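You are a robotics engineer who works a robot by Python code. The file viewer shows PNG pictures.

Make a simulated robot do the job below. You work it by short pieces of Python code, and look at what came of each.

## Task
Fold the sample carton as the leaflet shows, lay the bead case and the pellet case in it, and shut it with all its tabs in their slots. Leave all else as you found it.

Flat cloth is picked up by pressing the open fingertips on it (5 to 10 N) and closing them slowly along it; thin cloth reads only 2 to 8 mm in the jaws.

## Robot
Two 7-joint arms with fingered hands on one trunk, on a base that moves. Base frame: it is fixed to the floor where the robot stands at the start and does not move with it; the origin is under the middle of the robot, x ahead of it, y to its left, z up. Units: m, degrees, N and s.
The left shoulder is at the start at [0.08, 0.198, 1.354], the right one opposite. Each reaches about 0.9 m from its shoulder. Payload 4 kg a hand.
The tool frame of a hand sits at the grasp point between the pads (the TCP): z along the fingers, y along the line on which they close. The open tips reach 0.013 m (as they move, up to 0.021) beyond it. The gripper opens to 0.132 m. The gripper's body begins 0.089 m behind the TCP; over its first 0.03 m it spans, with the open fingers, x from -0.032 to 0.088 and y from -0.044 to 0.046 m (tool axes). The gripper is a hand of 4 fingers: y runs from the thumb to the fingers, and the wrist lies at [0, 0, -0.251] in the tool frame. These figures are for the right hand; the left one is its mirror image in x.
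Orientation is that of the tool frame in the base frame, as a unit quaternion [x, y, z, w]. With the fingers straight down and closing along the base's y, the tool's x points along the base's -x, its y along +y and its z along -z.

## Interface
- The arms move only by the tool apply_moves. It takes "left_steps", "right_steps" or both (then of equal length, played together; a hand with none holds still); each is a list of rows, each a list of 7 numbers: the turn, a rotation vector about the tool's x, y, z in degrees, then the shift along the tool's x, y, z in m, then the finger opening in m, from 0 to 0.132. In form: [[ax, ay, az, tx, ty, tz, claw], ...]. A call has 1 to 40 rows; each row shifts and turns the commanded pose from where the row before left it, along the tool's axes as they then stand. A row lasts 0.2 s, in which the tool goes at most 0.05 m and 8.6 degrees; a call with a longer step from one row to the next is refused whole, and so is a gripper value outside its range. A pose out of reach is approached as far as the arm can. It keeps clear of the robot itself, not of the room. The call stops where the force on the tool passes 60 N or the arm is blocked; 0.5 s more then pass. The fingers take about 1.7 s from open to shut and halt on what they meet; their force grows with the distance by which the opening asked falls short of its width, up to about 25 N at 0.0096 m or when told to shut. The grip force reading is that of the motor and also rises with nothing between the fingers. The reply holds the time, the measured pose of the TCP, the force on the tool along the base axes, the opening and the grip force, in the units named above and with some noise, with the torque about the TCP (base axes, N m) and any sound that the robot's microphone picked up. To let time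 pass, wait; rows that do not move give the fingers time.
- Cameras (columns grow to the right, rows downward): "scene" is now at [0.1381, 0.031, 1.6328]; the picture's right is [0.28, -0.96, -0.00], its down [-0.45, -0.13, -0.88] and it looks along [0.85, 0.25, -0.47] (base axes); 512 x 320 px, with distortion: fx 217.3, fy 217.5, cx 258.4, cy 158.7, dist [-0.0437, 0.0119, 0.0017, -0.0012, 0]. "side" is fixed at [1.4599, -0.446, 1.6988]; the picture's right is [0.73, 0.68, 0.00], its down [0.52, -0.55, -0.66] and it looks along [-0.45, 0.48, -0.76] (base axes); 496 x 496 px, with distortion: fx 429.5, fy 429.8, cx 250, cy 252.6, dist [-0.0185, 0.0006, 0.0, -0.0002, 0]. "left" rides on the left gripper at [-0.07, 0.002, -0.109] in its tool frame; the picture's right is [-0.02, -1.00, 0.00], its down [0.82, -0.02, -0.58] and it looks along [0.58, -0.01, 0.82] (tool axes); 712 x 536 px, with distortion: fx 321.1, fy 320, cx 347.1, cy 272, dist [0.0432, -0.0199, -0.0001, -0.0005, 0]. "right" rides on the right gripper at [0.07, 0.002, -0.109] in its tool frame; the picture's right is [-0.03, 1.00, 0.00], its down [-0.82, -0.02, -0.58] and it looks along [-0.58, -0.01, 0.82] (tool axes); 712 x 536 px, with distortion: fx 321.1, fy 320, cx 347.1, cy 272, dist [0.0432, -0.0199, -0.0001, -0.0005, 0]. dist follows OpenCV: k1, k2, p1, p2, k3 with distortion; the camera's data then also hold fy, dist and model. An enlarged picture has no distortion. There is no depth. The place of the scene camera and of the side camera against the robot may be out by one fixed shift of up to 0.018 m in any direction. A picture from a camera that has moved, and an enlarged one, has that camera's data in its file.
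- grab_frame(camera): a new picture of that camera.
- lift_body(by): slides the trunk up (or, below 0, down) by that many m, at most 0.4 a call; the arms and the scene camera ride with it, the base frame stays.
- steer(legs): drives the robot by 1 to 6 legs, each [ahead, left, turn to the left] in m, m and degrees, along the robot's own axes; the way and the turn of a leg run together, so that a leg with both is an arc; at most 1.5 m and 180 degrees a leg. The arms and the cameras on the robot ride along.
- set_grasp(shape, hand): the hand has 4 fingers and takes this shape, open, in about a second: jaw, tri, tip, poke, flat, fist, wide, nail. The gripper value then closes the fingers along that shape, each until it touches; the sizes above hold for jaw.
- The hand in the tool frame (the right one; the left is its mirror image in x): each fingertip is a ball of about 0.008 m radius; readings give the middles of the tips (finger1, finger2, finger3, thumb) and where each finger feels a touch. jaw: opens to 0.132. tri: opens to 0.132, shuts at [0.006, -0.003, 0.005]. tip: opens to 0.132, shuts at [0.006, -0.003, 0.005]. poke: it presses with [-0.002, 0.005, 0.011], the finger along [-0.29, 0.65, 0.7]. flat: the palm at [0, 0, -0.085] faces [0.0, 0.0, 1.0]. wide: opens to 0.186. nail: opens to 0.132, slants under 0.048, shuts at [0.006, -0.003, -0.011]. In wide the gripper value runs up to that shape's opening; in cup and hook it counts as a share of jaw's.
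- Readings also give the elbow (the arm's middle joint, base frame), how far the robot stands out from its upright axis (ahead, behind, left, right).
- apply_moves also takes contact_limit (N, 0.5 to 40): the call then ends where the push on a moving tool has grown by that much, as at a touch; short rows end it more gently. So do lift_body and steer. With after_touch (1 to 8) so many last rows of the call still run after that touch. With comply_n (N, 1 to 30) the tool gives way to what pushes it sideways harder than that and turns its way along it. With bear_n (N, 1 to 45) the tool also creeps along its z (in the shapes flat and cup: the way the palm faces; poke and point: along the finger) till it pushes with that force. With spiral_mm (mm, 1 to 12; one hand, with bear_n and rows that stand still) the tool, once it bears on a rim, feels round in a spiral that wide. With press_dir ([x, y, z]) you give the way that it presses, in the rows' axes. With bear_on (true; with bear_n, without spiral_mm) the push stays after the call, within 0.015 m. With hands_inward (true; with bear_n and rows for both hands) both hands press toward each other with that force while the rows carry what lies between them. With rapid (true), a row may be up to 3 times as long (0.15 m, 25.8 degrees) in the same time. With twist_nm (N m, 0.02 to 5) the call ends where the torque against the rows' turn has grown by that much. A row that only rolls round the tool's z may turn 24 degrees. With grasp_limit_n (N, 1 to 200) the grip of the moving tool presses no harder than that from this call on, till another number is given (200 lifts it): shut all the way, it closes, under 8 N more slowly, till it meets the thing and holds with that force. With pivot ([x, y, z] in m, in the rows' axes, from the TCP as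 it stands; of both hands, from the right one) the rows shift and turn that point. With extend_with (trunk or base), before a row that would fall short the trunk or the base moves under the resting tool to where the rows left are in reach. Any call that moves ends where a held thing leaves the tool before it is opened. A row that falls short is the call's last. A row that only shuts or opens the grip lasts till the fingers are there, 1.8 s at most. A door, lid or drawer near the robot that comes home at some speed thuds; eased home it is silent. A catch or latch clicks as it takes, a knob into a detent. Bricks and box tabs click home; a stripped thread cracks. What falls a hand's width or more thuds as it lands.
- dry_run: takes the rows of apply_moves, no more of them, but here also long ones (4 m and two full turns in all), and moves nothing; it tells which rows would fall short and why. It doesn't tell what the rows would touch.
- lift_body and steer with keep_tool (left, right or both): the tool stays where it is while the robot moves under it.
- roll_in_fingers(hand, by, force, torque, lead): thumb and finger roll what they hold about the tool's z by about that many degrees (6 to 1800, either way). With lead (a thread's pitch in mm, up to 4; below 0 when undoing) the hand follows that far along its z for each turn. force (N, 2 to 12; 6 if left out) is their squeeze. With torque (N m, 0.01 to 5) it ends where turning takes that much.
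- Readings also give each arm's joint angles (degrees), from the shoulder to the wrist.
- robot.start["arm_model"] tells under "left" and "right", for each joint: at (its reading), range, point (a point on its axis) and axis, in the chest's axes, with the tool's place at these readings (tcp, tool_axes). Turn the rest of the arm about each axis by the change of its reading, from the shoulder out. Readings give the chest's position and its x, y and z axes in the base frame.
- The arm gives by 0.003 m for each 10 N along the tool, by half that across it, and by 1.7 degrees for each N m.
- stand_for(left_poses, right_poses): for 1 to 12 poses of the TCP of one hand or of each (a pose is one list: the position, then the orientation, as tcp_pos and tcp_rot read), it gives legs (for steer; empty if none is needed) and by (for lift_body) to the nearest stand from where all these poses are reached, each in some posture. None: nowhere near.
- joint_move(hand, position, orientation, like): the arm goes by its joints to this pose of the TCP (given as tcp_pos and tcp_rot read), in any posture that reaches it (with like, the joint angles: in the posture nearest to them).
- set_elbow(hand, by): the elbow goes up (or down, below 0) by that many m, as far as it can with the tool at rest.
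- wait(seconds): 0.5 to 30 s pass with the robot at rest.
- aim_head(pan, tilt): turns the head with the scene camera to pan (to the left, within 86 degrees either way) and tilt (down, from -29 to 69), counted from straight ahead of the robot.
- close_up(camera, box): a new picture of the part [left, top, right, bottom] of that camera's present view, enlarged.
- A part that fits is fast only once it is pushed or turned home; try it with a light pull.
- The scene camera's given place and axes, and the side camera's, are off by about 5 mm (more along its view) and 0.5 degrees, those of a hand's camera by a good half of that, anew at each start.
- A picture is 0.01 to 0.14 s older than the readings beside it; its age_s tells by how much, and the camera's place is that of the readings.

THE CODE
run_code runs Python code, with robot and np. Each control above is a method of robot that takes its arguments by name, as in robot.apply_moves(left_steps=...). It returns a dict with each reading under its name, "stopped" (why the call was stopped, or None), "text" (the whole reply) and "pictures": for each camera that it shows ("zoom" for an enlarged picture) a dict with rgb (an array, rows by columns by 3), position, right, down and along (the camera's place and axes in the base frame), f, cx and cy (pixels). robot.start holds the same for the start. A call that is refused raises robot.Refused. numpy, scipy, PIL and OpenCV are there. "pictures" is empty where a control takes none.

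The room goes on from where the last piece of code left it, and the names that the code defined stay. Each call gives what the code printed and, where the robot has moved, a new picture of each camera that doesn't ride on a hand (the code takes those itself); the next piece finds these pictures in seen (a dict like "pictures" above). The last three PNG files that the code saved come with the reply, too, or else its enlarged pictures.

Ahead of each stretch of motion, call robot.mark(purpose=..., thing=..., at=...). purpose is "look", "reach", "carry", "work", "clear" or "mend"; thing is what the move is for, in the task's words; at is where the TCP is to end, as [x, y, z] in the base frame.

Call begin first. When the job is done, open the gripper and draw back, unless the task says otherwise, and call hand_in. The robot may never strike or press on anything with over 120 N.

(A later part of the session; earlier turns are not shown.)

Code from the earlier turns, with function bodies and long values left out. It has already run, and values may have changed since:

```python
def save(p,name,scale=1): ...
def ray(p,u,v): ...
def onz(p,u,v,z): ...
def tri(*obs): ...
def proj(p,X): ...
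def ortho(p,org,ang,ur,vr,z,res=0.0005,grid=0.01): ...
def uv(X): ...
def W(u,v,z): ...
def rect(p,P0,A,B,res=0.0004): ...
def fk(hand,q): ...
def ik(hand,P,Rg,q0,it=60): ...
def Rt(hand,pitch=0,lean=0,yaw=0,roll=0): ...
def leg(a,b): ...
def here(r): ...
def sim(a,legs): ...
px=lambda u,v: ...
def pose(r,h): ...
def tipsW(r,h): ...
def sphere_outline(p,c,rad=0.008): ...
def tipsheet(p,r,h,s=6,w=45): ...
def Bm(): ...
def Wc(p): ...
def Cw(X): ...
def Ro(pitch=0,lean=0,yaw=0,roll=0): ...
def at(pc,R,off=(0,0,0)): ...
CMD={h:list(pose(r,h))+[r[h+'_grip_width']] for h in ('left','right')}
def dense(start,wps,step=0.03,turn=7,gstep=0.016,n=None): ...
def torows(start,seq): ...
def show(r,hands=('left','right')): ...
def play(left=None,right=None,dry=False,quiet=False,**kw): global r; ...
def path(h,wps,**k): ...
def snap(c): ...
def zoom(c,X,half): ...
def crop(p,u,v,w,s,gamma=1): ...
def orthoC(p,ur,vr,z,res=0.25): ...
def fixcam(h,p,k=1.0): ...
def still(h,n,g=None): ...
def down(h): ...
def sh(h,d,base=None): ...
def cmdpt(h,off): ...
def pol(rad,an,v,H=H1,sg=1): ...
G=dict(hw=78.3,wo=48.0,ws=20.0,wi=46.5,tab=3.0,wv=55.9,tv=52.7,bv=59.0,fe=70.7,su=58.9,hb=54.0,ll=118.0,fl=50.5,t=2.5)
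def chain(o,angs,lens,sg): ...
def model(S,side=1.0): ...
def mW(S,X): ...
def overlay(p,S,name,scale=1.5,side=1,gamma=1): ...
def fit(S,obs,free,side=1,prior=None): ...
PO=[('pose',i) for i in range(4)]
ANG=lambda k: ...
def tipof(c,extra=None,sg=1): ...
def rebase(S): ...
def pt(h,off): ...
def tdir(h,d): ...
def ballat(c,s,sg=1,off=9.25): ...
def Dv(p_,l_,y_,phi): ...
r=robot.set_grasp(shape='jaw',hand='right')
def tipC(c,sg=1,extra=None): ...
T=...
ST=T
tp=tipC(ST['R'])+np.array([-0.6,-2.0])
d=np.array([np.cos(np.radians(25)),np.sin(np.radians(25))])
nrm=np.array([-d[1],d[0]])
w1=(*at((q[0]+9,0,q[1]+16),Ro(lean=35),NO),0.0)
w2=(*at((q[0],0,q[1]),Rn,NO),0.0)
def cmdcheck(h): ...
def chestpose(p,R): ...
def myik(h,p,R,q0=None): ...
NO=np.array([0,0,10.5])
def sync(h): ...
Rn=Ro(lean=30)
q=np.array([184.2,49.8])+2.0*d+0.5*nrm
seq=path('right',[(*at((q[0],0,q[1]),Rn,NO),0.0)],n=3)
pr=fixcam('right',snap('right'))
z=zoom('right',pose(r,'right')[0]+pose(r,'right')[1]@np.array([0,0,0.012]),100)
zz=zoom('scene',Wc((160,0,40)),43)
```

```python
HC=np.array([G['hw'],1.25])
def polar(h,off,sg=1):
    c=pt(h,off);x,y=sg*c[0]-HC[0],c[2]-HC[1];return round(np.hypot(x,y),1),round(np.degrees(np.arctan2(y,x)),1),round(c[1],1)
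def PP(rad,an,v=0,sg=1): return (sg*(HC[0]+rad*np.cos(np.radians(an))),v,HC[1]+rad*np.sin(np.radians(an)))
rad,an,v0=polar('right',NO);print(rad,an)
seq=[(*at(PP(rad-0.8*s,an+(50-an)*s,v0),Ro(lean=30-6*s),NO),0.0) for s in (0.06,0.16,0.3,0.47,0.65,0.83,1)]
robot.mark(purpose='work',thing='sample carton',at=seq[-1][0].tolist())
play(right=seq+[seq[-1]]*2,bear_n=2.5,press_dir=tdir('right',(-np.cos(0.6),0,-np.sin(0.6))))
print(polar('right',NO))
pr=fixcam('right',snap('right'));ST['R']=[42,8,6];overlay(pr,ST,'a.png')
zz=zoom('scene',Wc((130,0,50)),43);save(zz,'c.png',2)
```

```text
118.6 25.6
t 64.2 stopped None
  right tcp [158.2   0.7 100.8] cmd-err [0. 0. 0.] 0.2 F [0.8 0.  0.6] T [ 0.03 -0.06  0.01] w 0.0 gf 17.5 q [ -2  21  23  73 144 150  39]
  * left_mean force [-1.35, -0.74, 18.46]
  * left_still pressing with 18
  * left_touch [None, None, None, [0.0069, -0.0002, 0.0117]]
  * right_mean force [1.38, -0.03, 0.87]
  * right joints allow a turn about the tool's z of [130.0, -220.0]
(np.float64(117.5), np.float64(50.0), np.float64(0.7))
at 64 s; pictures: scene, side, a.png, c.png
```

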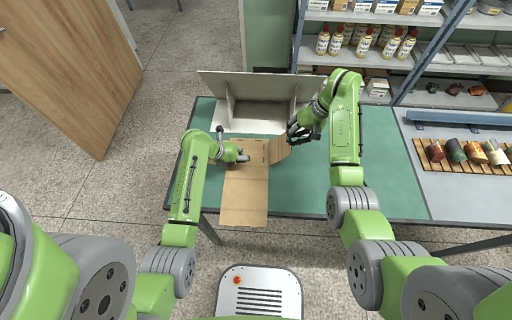

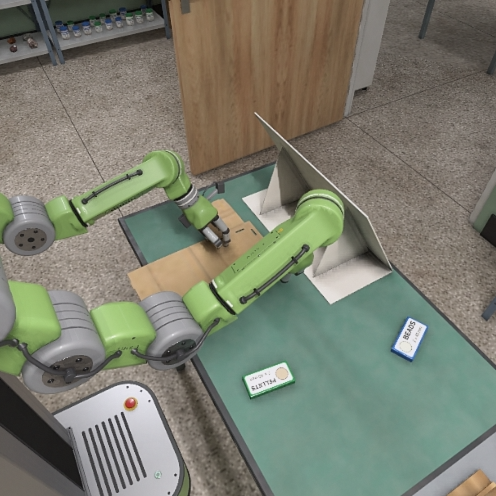

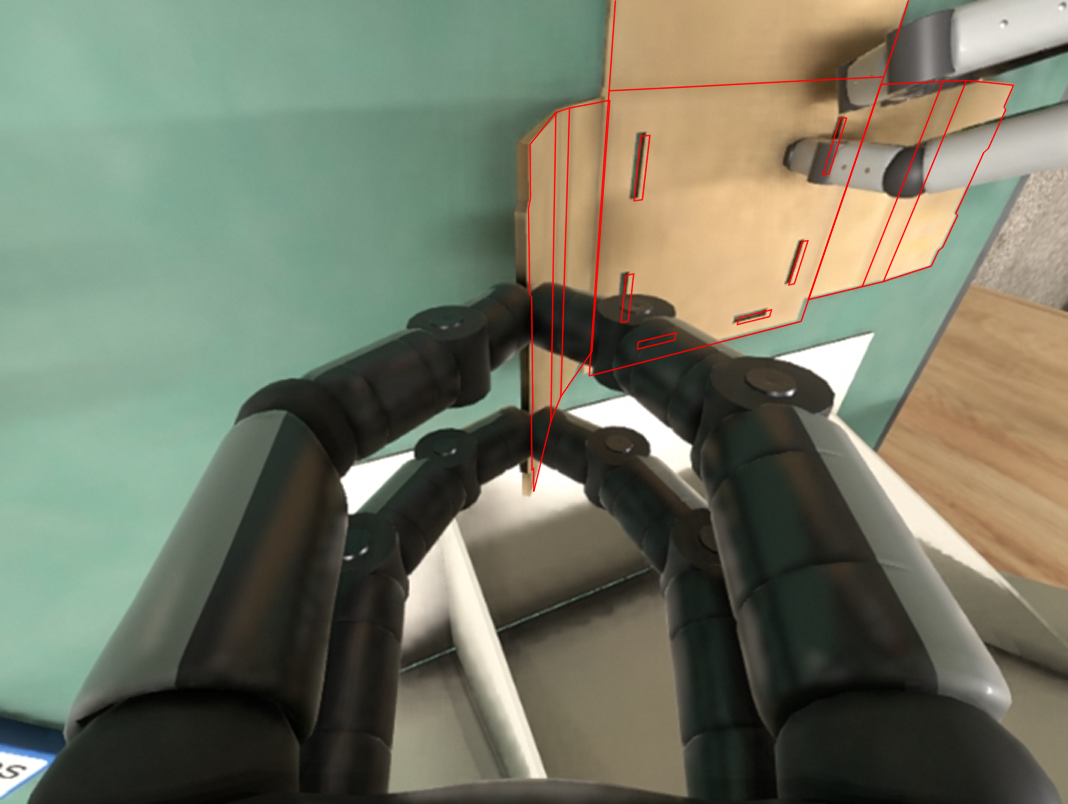

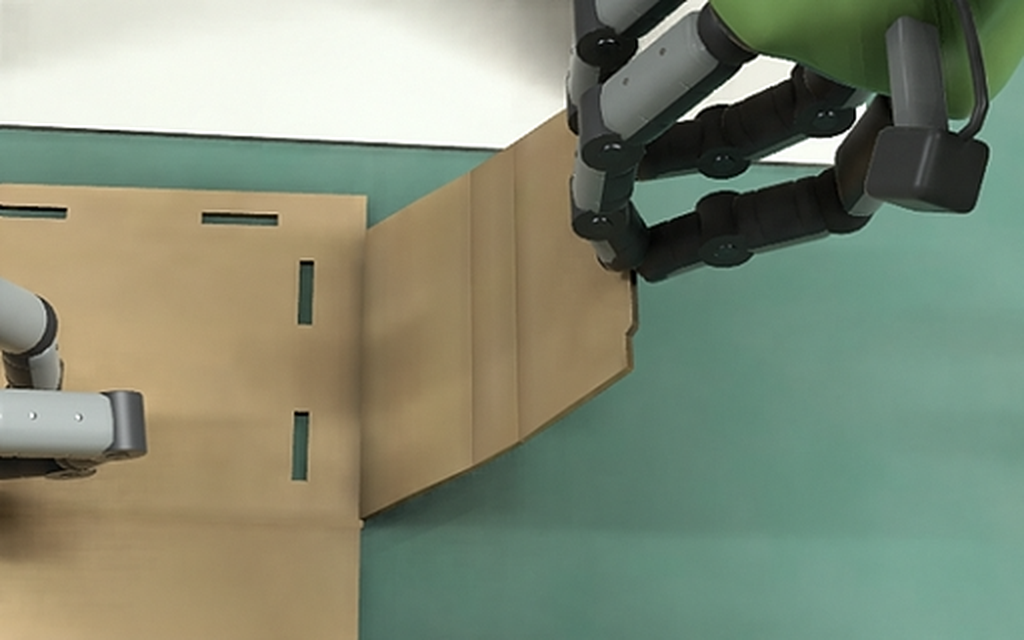

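```python
seq=[(*at(PP(117.5-min(4.5,14*s+0.5),50+72*s,0.7),Ro(lean=24-26*s),NO),0.0) for s in np.linspace(0,1,11)[1:]]
robot.mark(purpose='work',thing='sample carton',at=seq[-1][0].tolist())
play(right=seq,dry=True)
play(right=seq+[seq[-1]]*4)
print(polar('right',NO))
pr=fixcam('right',snap('right'));ST['R']=[104,19,17];overlay(pr,ST,'a.png')
pl=fixcam('left',snap('left'));overlay(pl,ST,'b.png')
zz=zoom('side',Wc((50,0,60)),42);save(zz,'c.png',2)
```

```text
10 rows: every row is in reach
right fingertips at the last pose, as now bent (base frame): [[0.946, 0.045, 0.966], [0.955, 0.079, 0.966], [0.965, 0.077, 0.967], [0.955, 0.041, 0.967]]
t 67.5 stopped None
  right tcp [ 18.5   0.8 107.6] cmd-err [0.5 0.1 0. ] 0.4 F [-1.1 -1.   3.3] T [-0.01  0.02 -0.05] w 0.0 gf 16.8 q [-29  34  22  56 119 147  57]
  * left_mean force [-0.22, -0.56, 18.15]
  * left_still pressing with 18
  * left_touch [None, None, None, [0.0062, 0.0001, 0.0123]]
  * right_mean force [-1.33, -0.43, 2.82]
  * right joints allow a turn about the tool's z of [120.0, -250.0]
(np.float64(112.8), np.float64(121.8), np.float64(0.9))
at 68 s; pictures: scene, side, a.png, b.png, c.png
```

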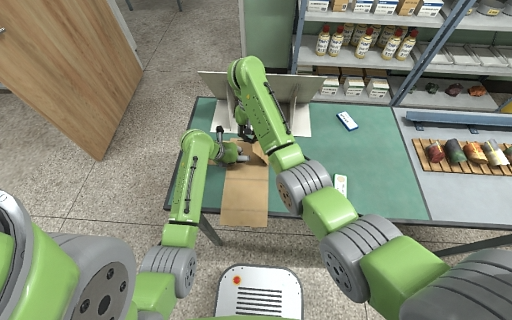

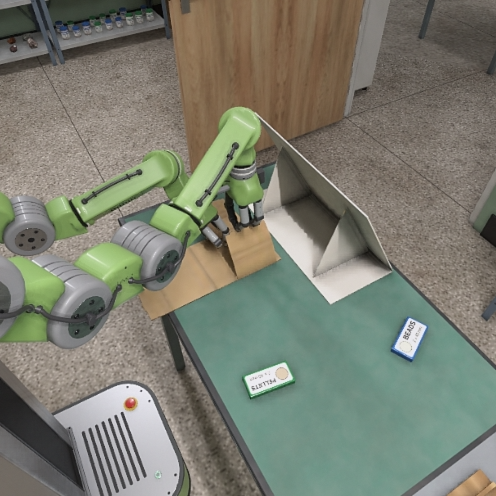

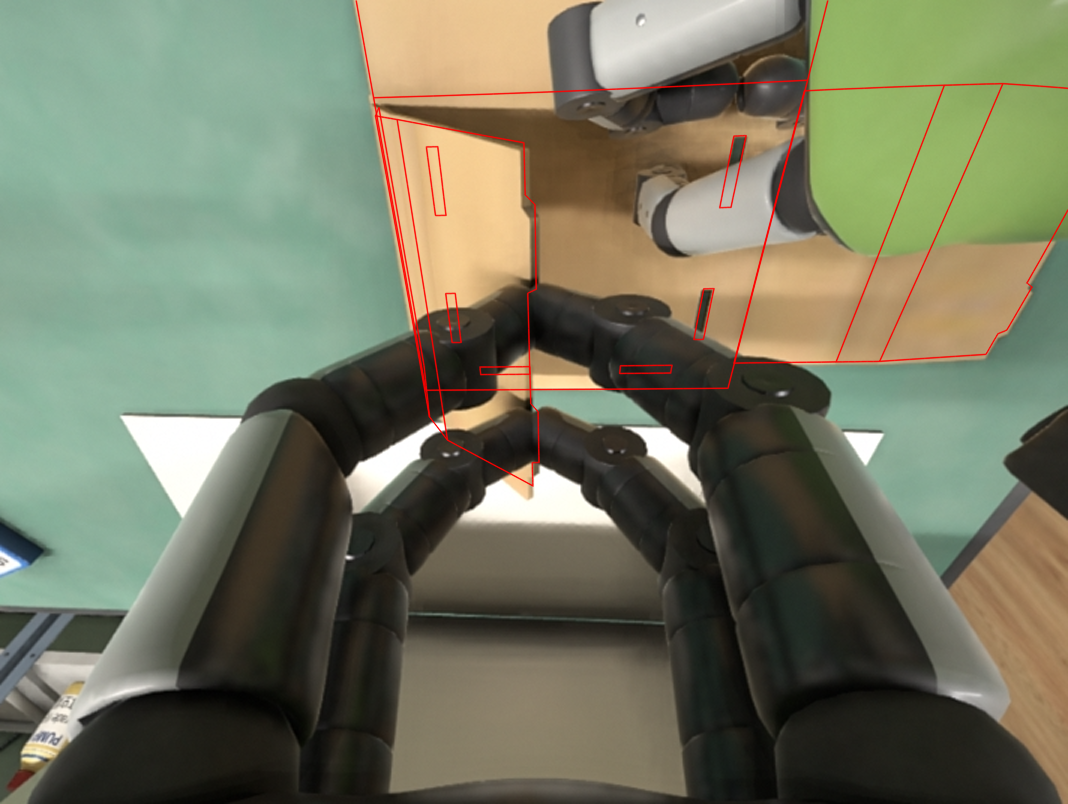

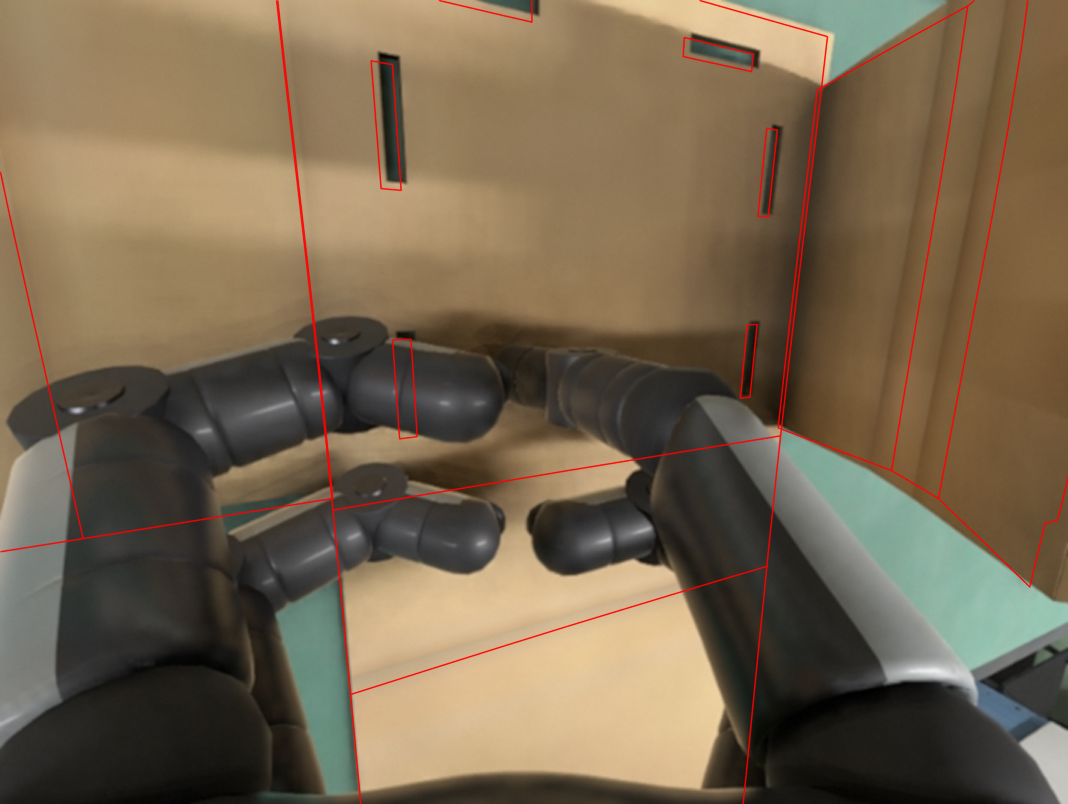

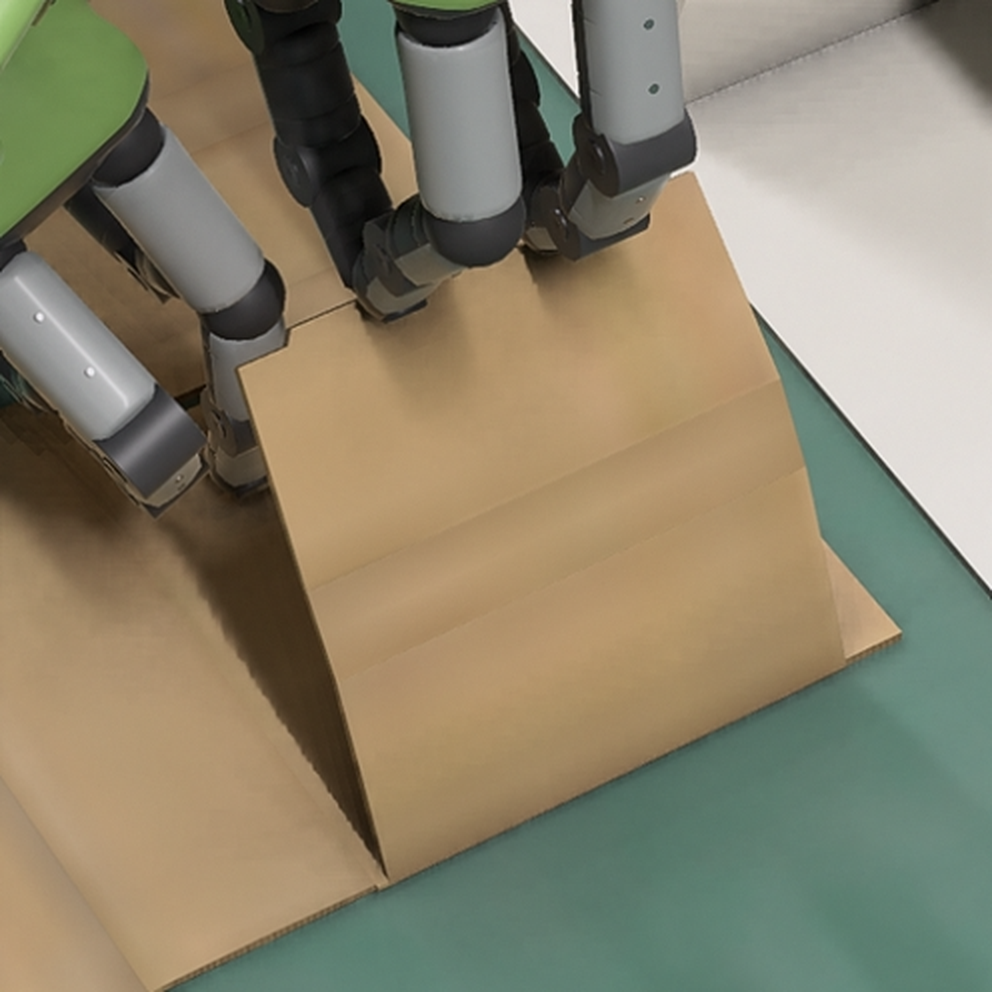

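```python
seq=[(*at(PP(113-33*s,122+2*s,0.7),Ro(lean=-2-6*s),NO),0.0) for s in (0.08,0.2,0.35,0.5,0.66,0.83,1)]
robot.mark(purpose='work',thing='sample carton',at=seq[-1][0].tolist())
play(right=seq,dry=True)
play(right=seq+[seq[-1]]*4)
print(polar('right',NO))
pr=fixcam('right',snap('right'));ST['R']=[72,52,52];overlay(pr,ST,'a.png')
pl=fixcam('left',snap('left'));overlay(pl,ST,'b.png')
zz=zoom('side',Wc((50,0,60)),42);save(zz,'c.png',2)
```

```text
7 rows: every row is in reach
right fingertips at the last pose, as now bent (base frame): [[0.961, 0.04, 0.937], [0.97, 0.075, 0.936], [0.977, 0.073, 0.938], [0.967, 0.039, 0.938]]
t 69.9 stopped None
  right tcp [33.2  0.1 77.9] cmd-err [ 1.1 -0.6 -0.1] 0.6 F [-0.3  2.   1.9] T [-0.04 -0.07 -0.3 ] w 0.0 gf 24.5 q [-31  35  18  53 117 142  61]
  * left_mean force [0.19, -0.83, 18.56]
  * left_still pressing with 18
  * left_touch [None, None, None, [0.0058, 0.0, 0.0132]]
  * right_mean force [0.44, 2.18, 2.64]
  * right_touch [None, None, [-0.0166, -0.0001, 0.0117], None]
  * right joints allow a turn about the tool's z of [110.0, -250.0]
(np.float64(79.3), np.float64(123.3), np.float64(0.1))
at 70 s; pictures: scene, side, a.png, b.png, c.png
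```

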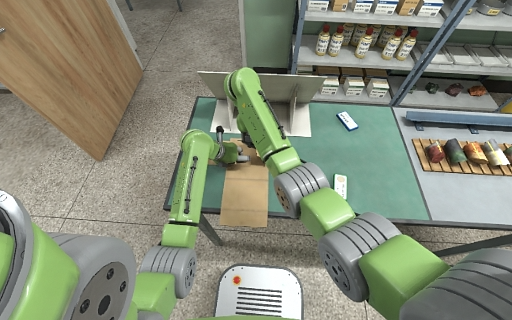

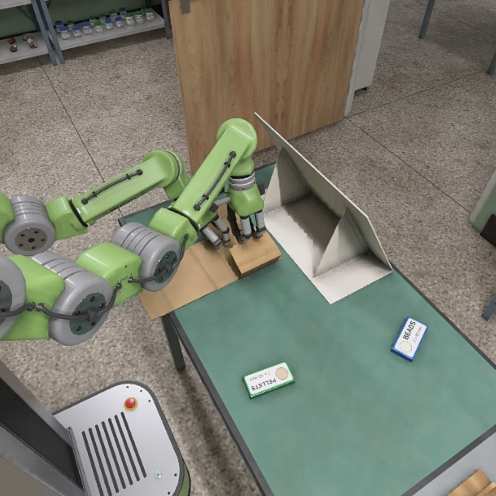

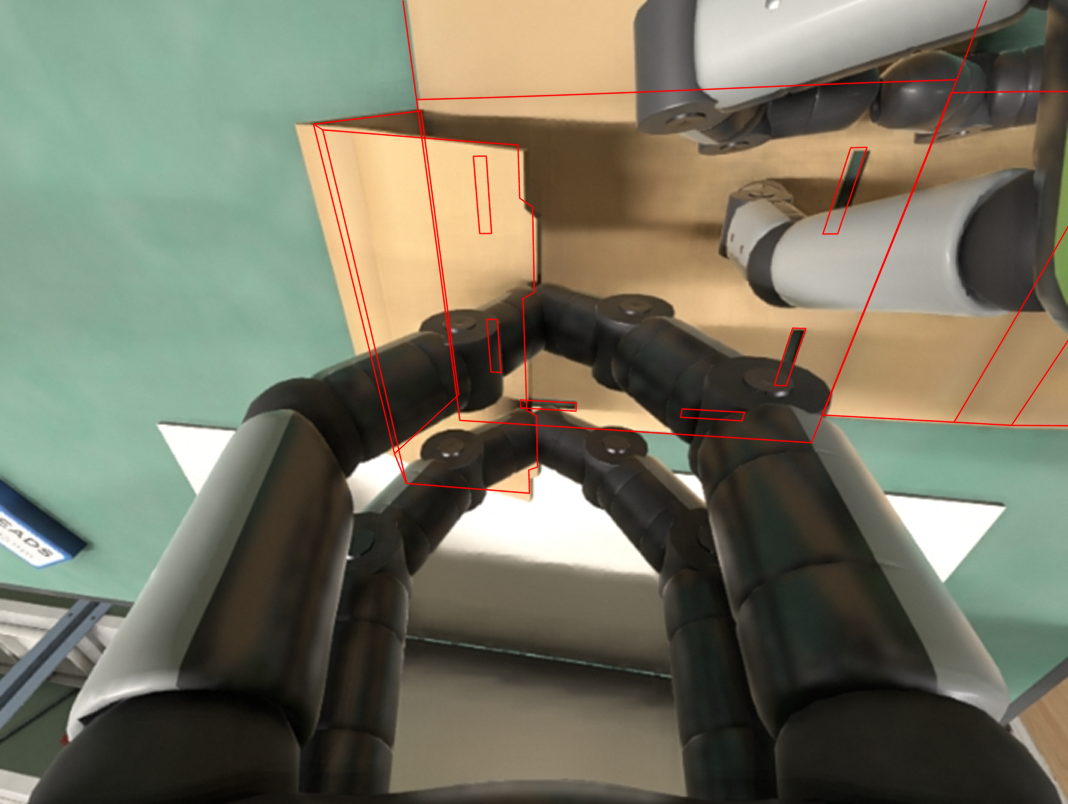

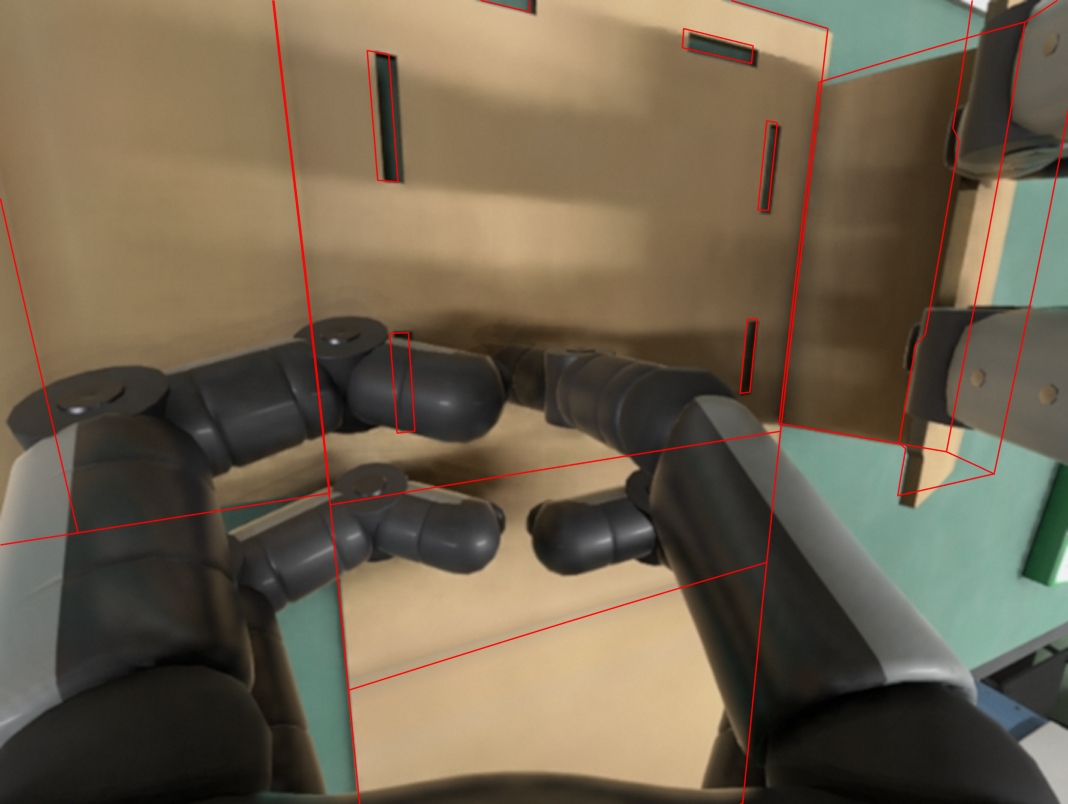

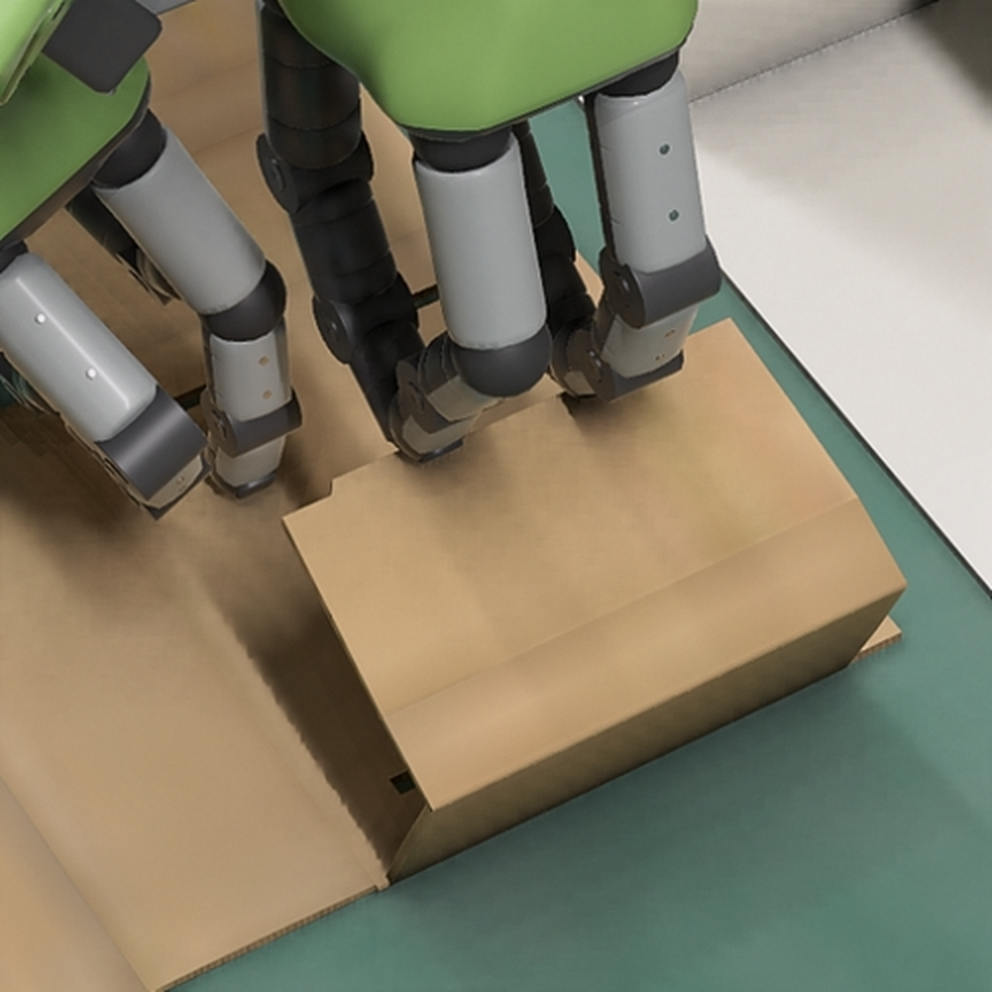

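```python
Ts=fit(ST,[(zz,2,{'R1b':(392,881),'R2b':(435,808),'R3b':(390,712),'R4b':(283,520),'R2f':(906,585),'R3f':(856,497),'R4f':(731,319),'R1f':(848,665),'Fr':(901,633),'Rto0b':(329,493),'B2r+':(158,988)})],PO+ANG('R'),side=-1)
overlay(zz,Ts,'a.png',2,side=-1)
z=fixcam('right',robot.close_up(camera='right',box=[180,40,440,236])['pictures']['zoom']);S_=dict(Ts,pose=[0,0,0,0]);overlay(z,S_,'b.png',side=-1)
z2=zoom('left',Wc((35,0,68)),110);save(z2,'c.png',1.5)
print(r['right_fingertips'])
```

```text
{'R': [68.0, 88.5, 6.0], 'L': [0, 0, 0], 'B': [0, 0, 0], 'pose': [3.5, 10.4, -0.8, -0.4]} res [ 1.3  0.8  0.8 -1.6 -1.4  0.6  2.9 -1.5 -0.3 -1.2  0.  -0.9 -1.2  0.9 -1.3  0.9  0.5 -1.   2.9  1.8 -4.2  1.3]
[[0.0185, 0.0047, 0.0044], [-0.0184, 0.0056, 0.0052], [-0.0184, -0.0017, 0.0041], [0.0178, -0.0012, 0.0035]]
at 70 s; pictures: a.png, b.png, c.png
```

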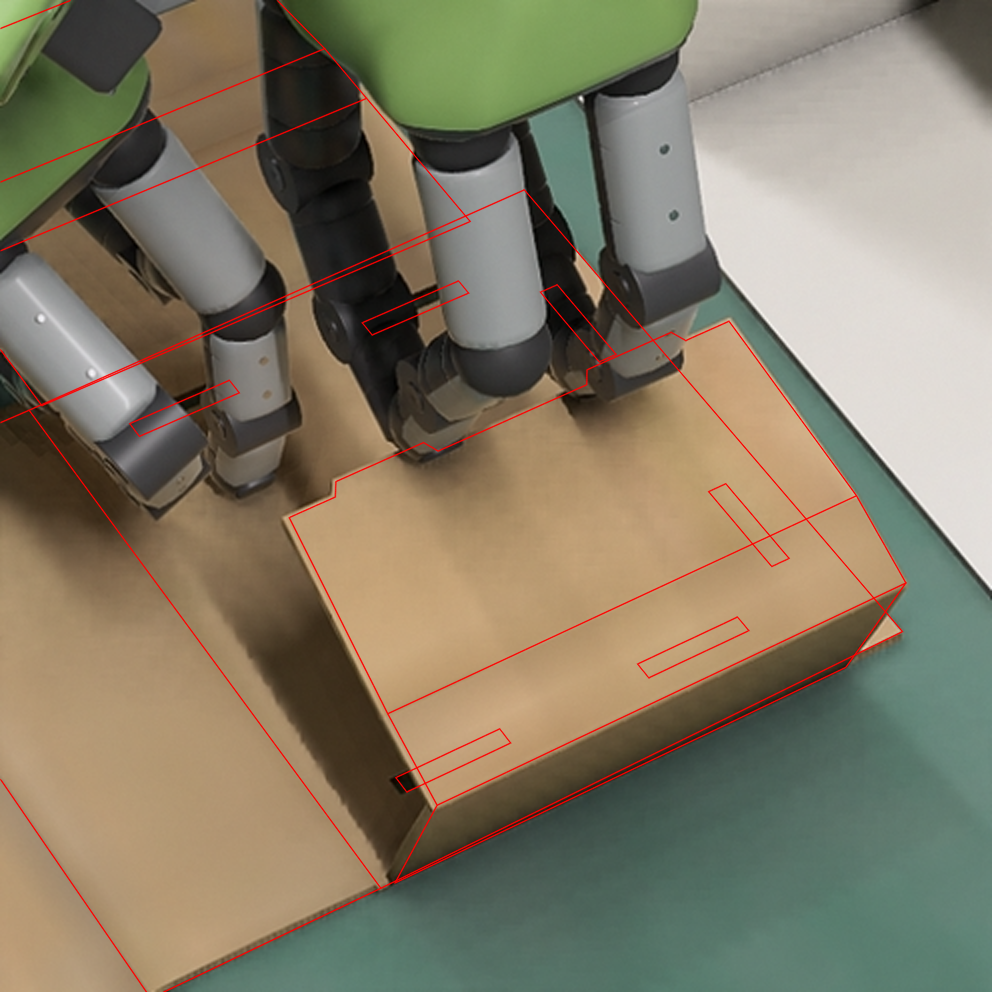

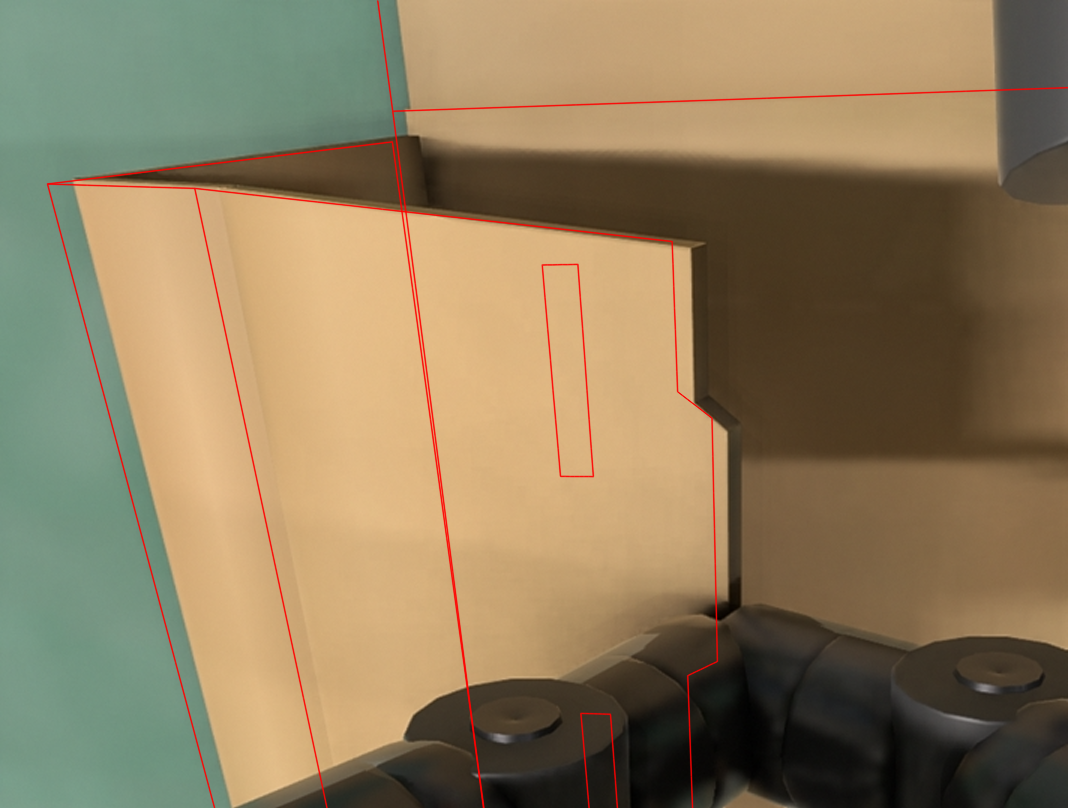

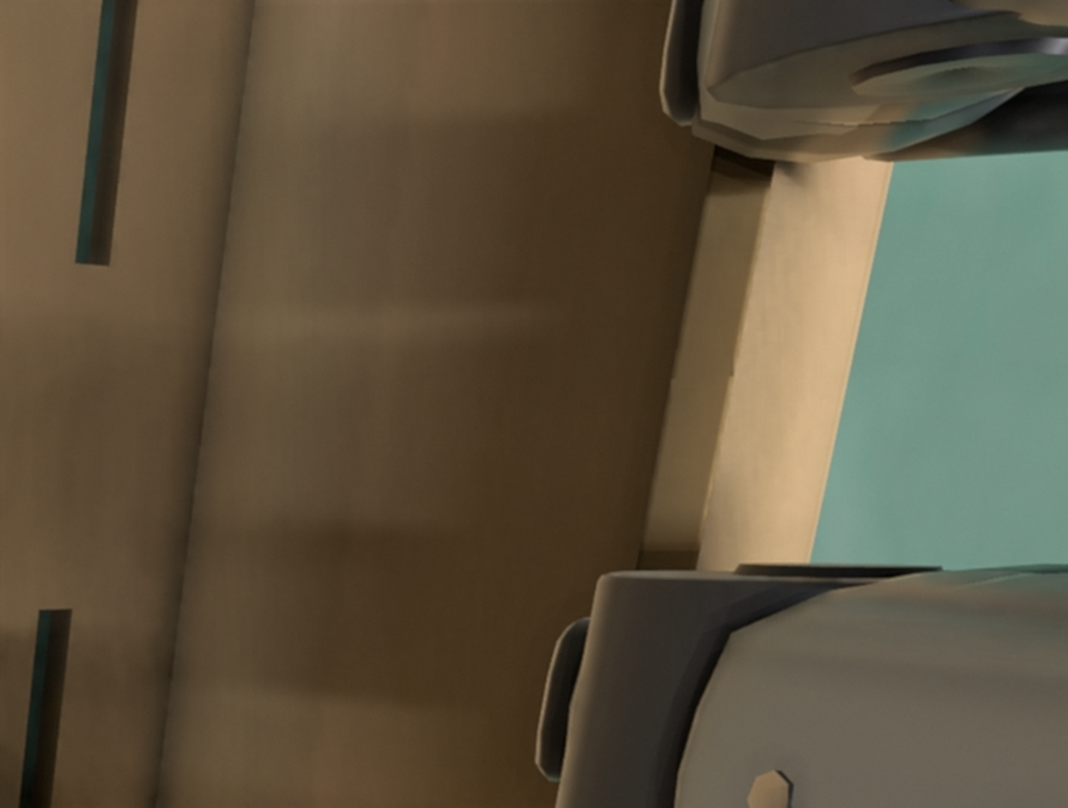

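```python
ST['R']=[68,88,6]
def IB(g): return np.array([0,8+g*500 if g>0 else 5.2,5.0])
c=cmdpt('right',IB(0));print(c,cmdpt('right',NO))
tgt=c+[14,0,-3]
seq=[(*at(c+(tgt-c)*s,Ro(lean=-8),IB(0)),0.0) for s in (0.3,0.7,1)]
for i,g in enumerate([0.006,0.013,0.021,0.030,0.040,0.050,0.060,0.070]):
    seq.append((*at(tgt+[1.0*min(i+1,3),0,-0.5*min(i+1,4)],Ro(lean=-8+0.6*i),IB(g)),g))
robot.mark(purpose='work',thing='sample carton',at=seq[-1][0].tolist())
play(right=seq+[seq[-1]]*3)
print(np.round(Cw(tipsW(r,'right')),1))
pr=fixcam('right',snap('right'));ST['R']=[48,100,12];overlay(pr,ST,'a.png',side=-1)
zz=zoom('side',Wc((70,0,50)),42);save(zz,'c.png',2)
```

```text
[27.6497  0.7    72.2958] [33.5646  0.7    67.573 ]
t 73.0 stopped None
  right tcp [87.5  0.4 76.1] cmd-err [ 0.3 -0.3  1. ] 0.2 F [ 0.3 -0.7  0.9] T [0.01 0.   0.  ] w 0.0688 gf 0.1 q [-24  26  24  60 118 145  52]
  * left_mean force [0.17, -1.46, 18.46]
  * left_still pressing with 18
  * left_touch [None, None, None, [0.0068, 0.0, 0.0121]]
  * right_mean force [-0.25, 0.06, 0.04]
  * right joints allow a turn about the tool's z of [120.0, -240.0]
[[ 45.6 -18.4  68.2]
 [ 45.8  18.7  67.4]
 [131.   18.5  73.6]
 [131.  -18.4  74. ]]
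at 73 s; pictures: scene, side, a.png, c.png
```

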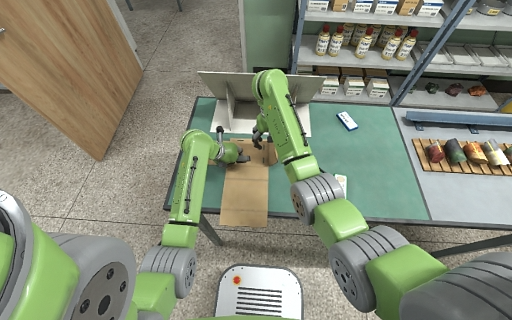

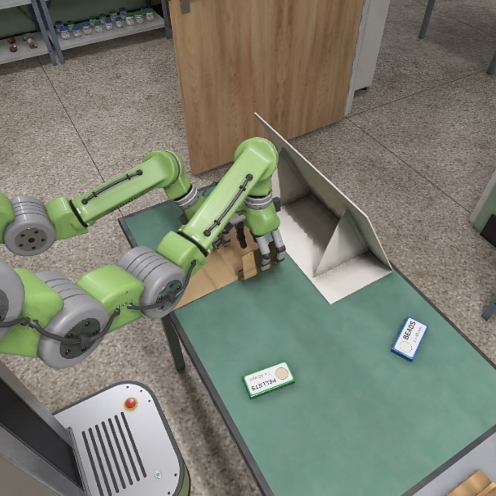

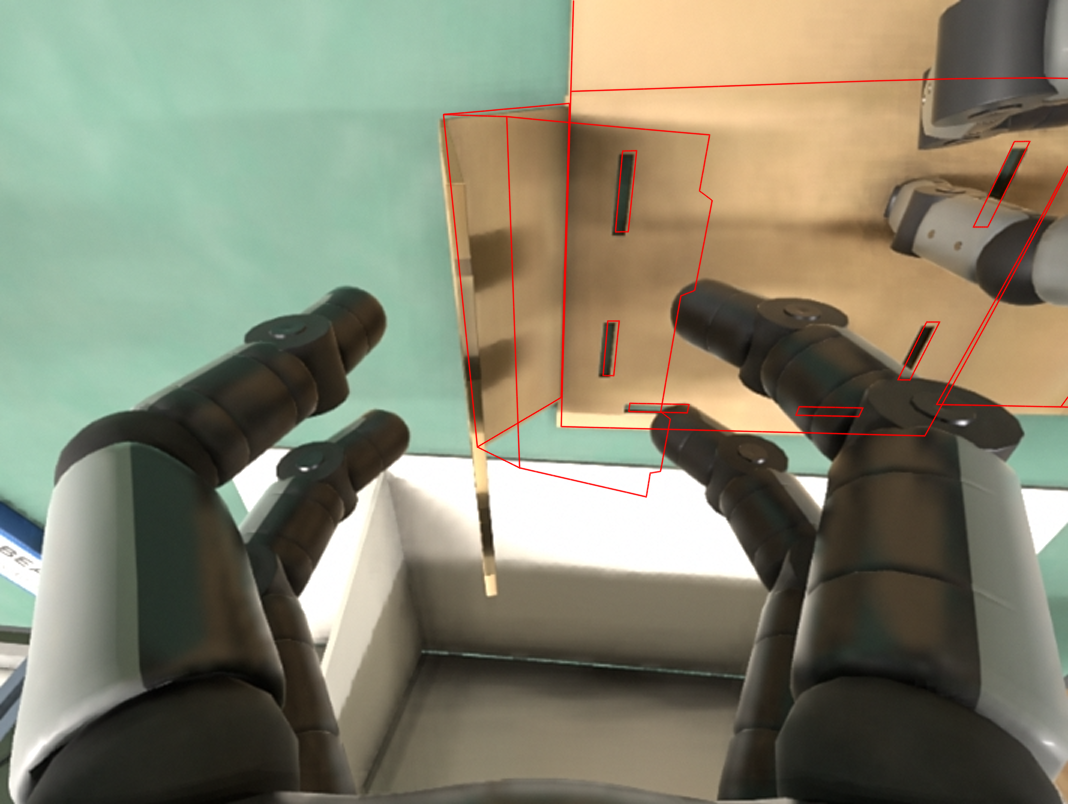

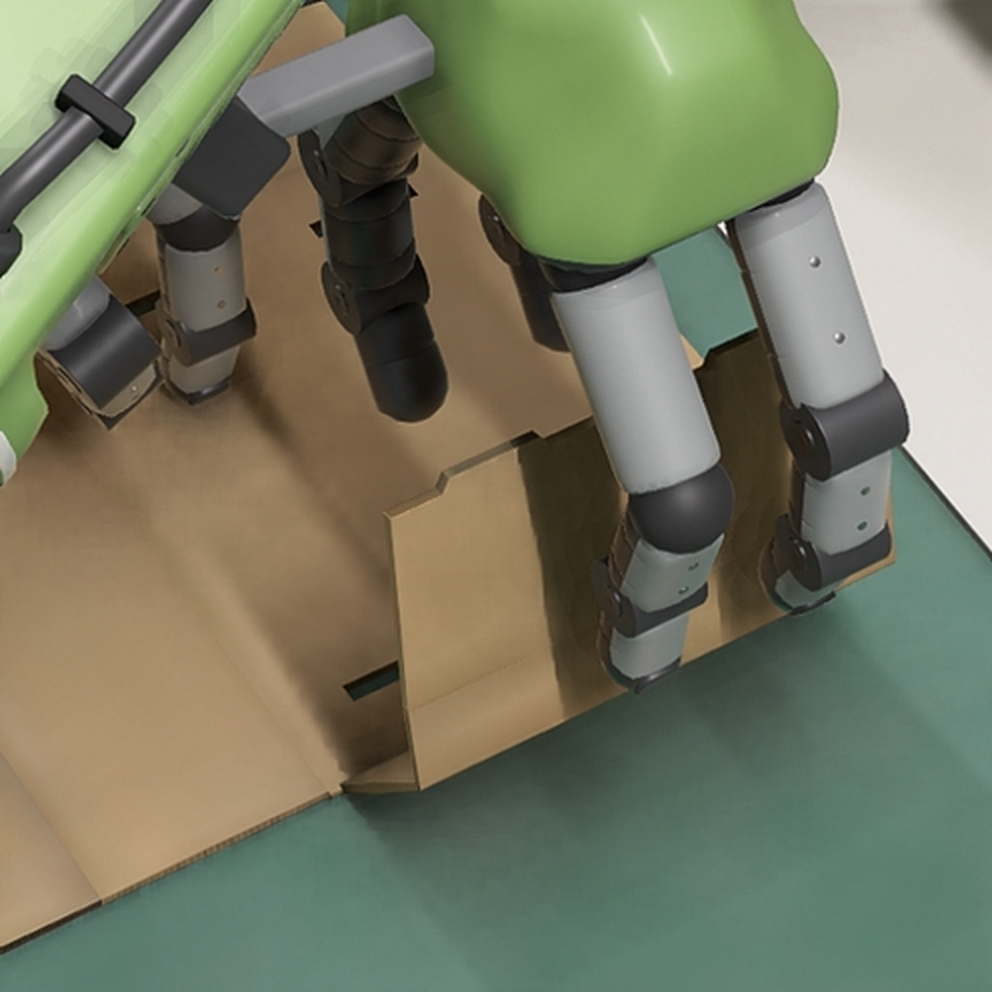

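```python
ST['R']=[48,55,3]
Ts=fit(dict(ST,pose=[3.5,10.4,-0.8,-0.4]),[(zz,2,{'R1b':(345,793),'R2b':(420,789),'R3b':(411,710),'R4b':(390,517),'R2f':(894,562),'Rto0b':(442,490),'Rtob':(447,476),'Rtib':(537,437),'B2r+':(102,902),'B1r+':(329,795)})],PO+ANG('R'),side=-1,prior=np.array([3,3,3,1,100,100,100]))
T=fit(ST,[(pr,1.5,{'R4b-':(451,184),'R4b':(464,184),'R4f-':(487,596),'R4f':(497,596),'R2b-':(441,120),'R1b':(570,107),'Rsi1b':(634,154),'Rso2b':(613,236),'Rso1f':(599,377),'Fr':(557,427),'Lsi1f':(899,380),'Rsi1f':(612,377)})],PO+ANG('R'))
overlay(pr,T,'a.png');overlay(zz,Ts,'b.png',2,side=-1)
N,E=model(T,0);print({k:np.round(Cw(mW(T,N[k])),1) for k in ('R2f','R3f','Rtof','Rtif','Rtib')})
```

```text
{'R': [50.1, 51.5, 2.7], 'L': [0, 0, 0], 'B': [0, 0, 0], 'pose': [5.3, 9.3, -0.0, -0.6]} res [ 0.4  0.7  0.9 -0.7 -0.4  0.3  0.6 -0.8 -1.   0.4 -1.1  1.6 -0.6  0.5  0.7 -1.  -0.9  0.2  1.3 -1.3]
{'R': [49.5, 53.8, -1.9], 'L': [0, 0, 0], 'B': [0, 0, 0], 'pose': [0.0, 1.3, -2.0, -0.0]} res [-2.4 -1.5 -0.  -2.1  2.4  0.2  1.7 -0.6  1.5  0.8 -0.3  1.3 -0.4  1.  -0.3  0.1  1.2  1.2  1.4  1.8 -2.4  2.  -0.4  1.3]
{'R2f': array([109.5,  57.2,  35.8]), 'R3f': array([104.9,  57.2,  55.3]), 'Rtof': array([ 95.1,  41.5, 103.8]), 'Rtif': array([ 95.1,  20.9, 103.8]), 'Rtib': array([ 95. , -18.3, 103.8])}
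at 73 s; pictures: a.png, b.png
```

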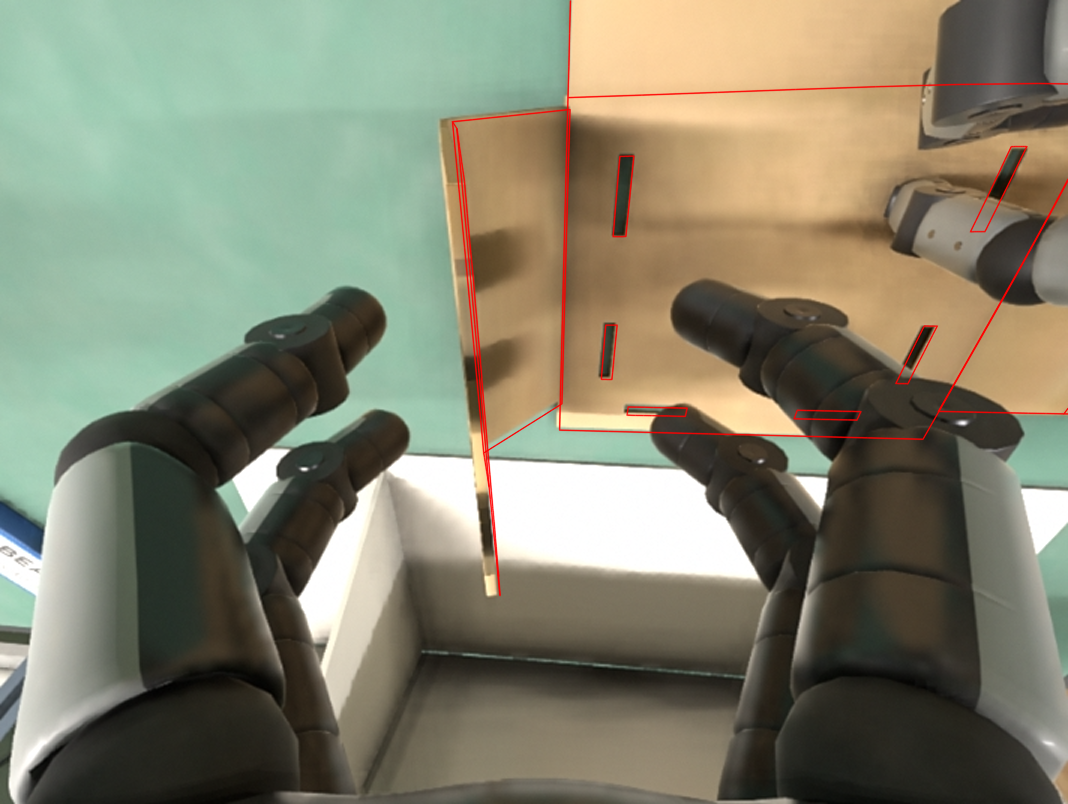

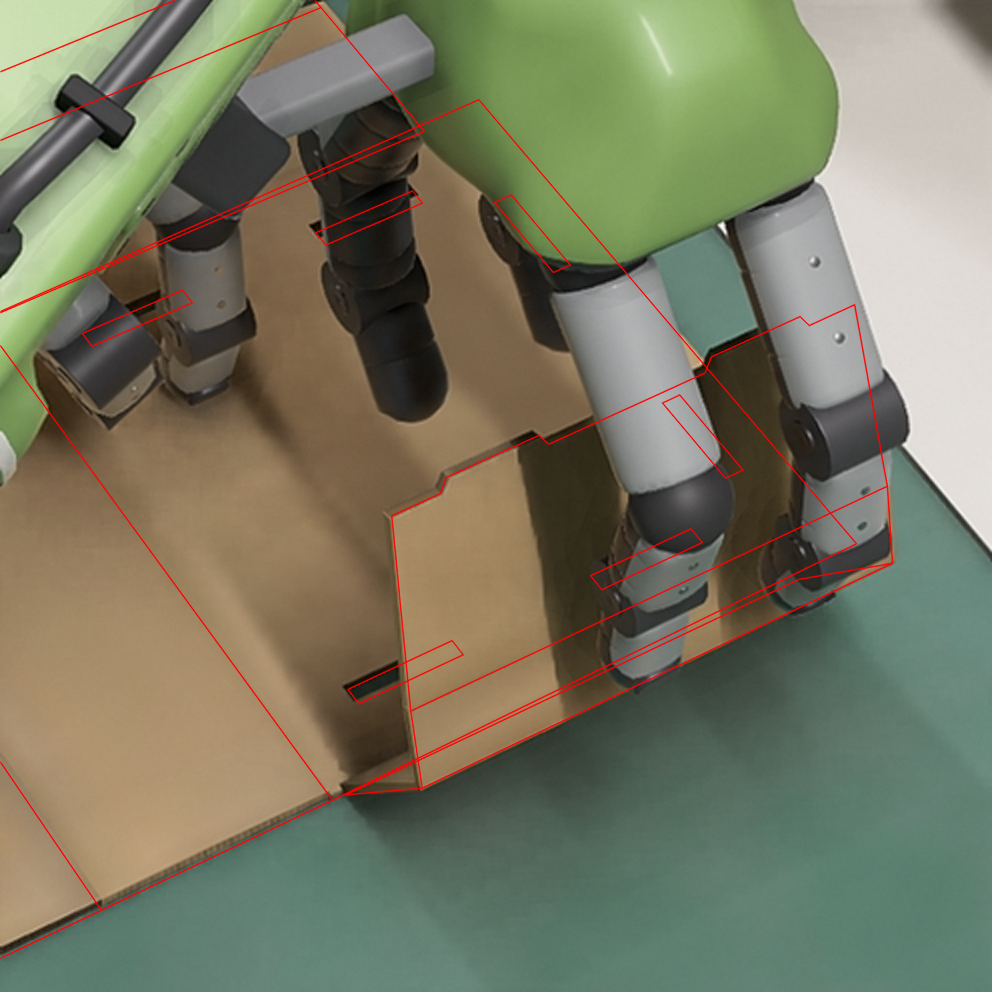

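```python
ST['R']=[50,52,0];ST['pose']=[0,0,0,0]
g=0.07
wps=[(*at((62,6,116),Ro(lean=6),IB(g)),g),(*at((85,11,123),Ro(lean=13),IB(g)),g),(*at((99.5,12,119),Ro(lean=15),IB(g)),g)]
seq=path('right',wps,step=0.022,turn=6)
play(right=seq,dry=True)
robot.mark(purpose='mend',thing='sample carton',at=seq[-1][0].tolist())
play(right=seq)
print(np.round(Cw(tipsW(r,'right')),1))
pr=fixcam('right',snap('right'));overlay(pr,ST,'a.png')
z=fixcam('right',zoom('right',Wc((95,10,104)),100));overlay(z,ST,'b.png',gamma=0.7)
zz=zoom('scene',Wc((90,0,100)),43);save(zz,'c.png',2)
```

```text
4 rows: every row is in reach
right fingertips at the last pose, as now bent (base frame): [[1.033, 0.032, 0.983], [1.042, 0.067, 0.982], [1.122, 0.046, 0.961], [1.112, 0.011, 0.961]]
t 74.4 stopped None
  right tcp [144.3  12.8 111.4] cmd-err [ 1.9  0.8 -1.3] 0.1 F [-0.1  0.6 -0.4] T [-0.03  0.01  0.01] w 0.0689 gf 0.0 q [ -8  22  28  67 133 152  40]
  * left_still pressing with 18
  * left_touch [None, None, None, [0.005, -0.0004, 0.012]]
  * right joints allow a turn about the tool's z of [140.0, -220.0]
[[102.   -6.1 117.6]
 [101.9  31.  116.9]
 [184.5  31.   94.8]
 [184.7  -5.9  95.2]]
at 74 s; pictures: scene, side, a.png, b.png, c.png
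```

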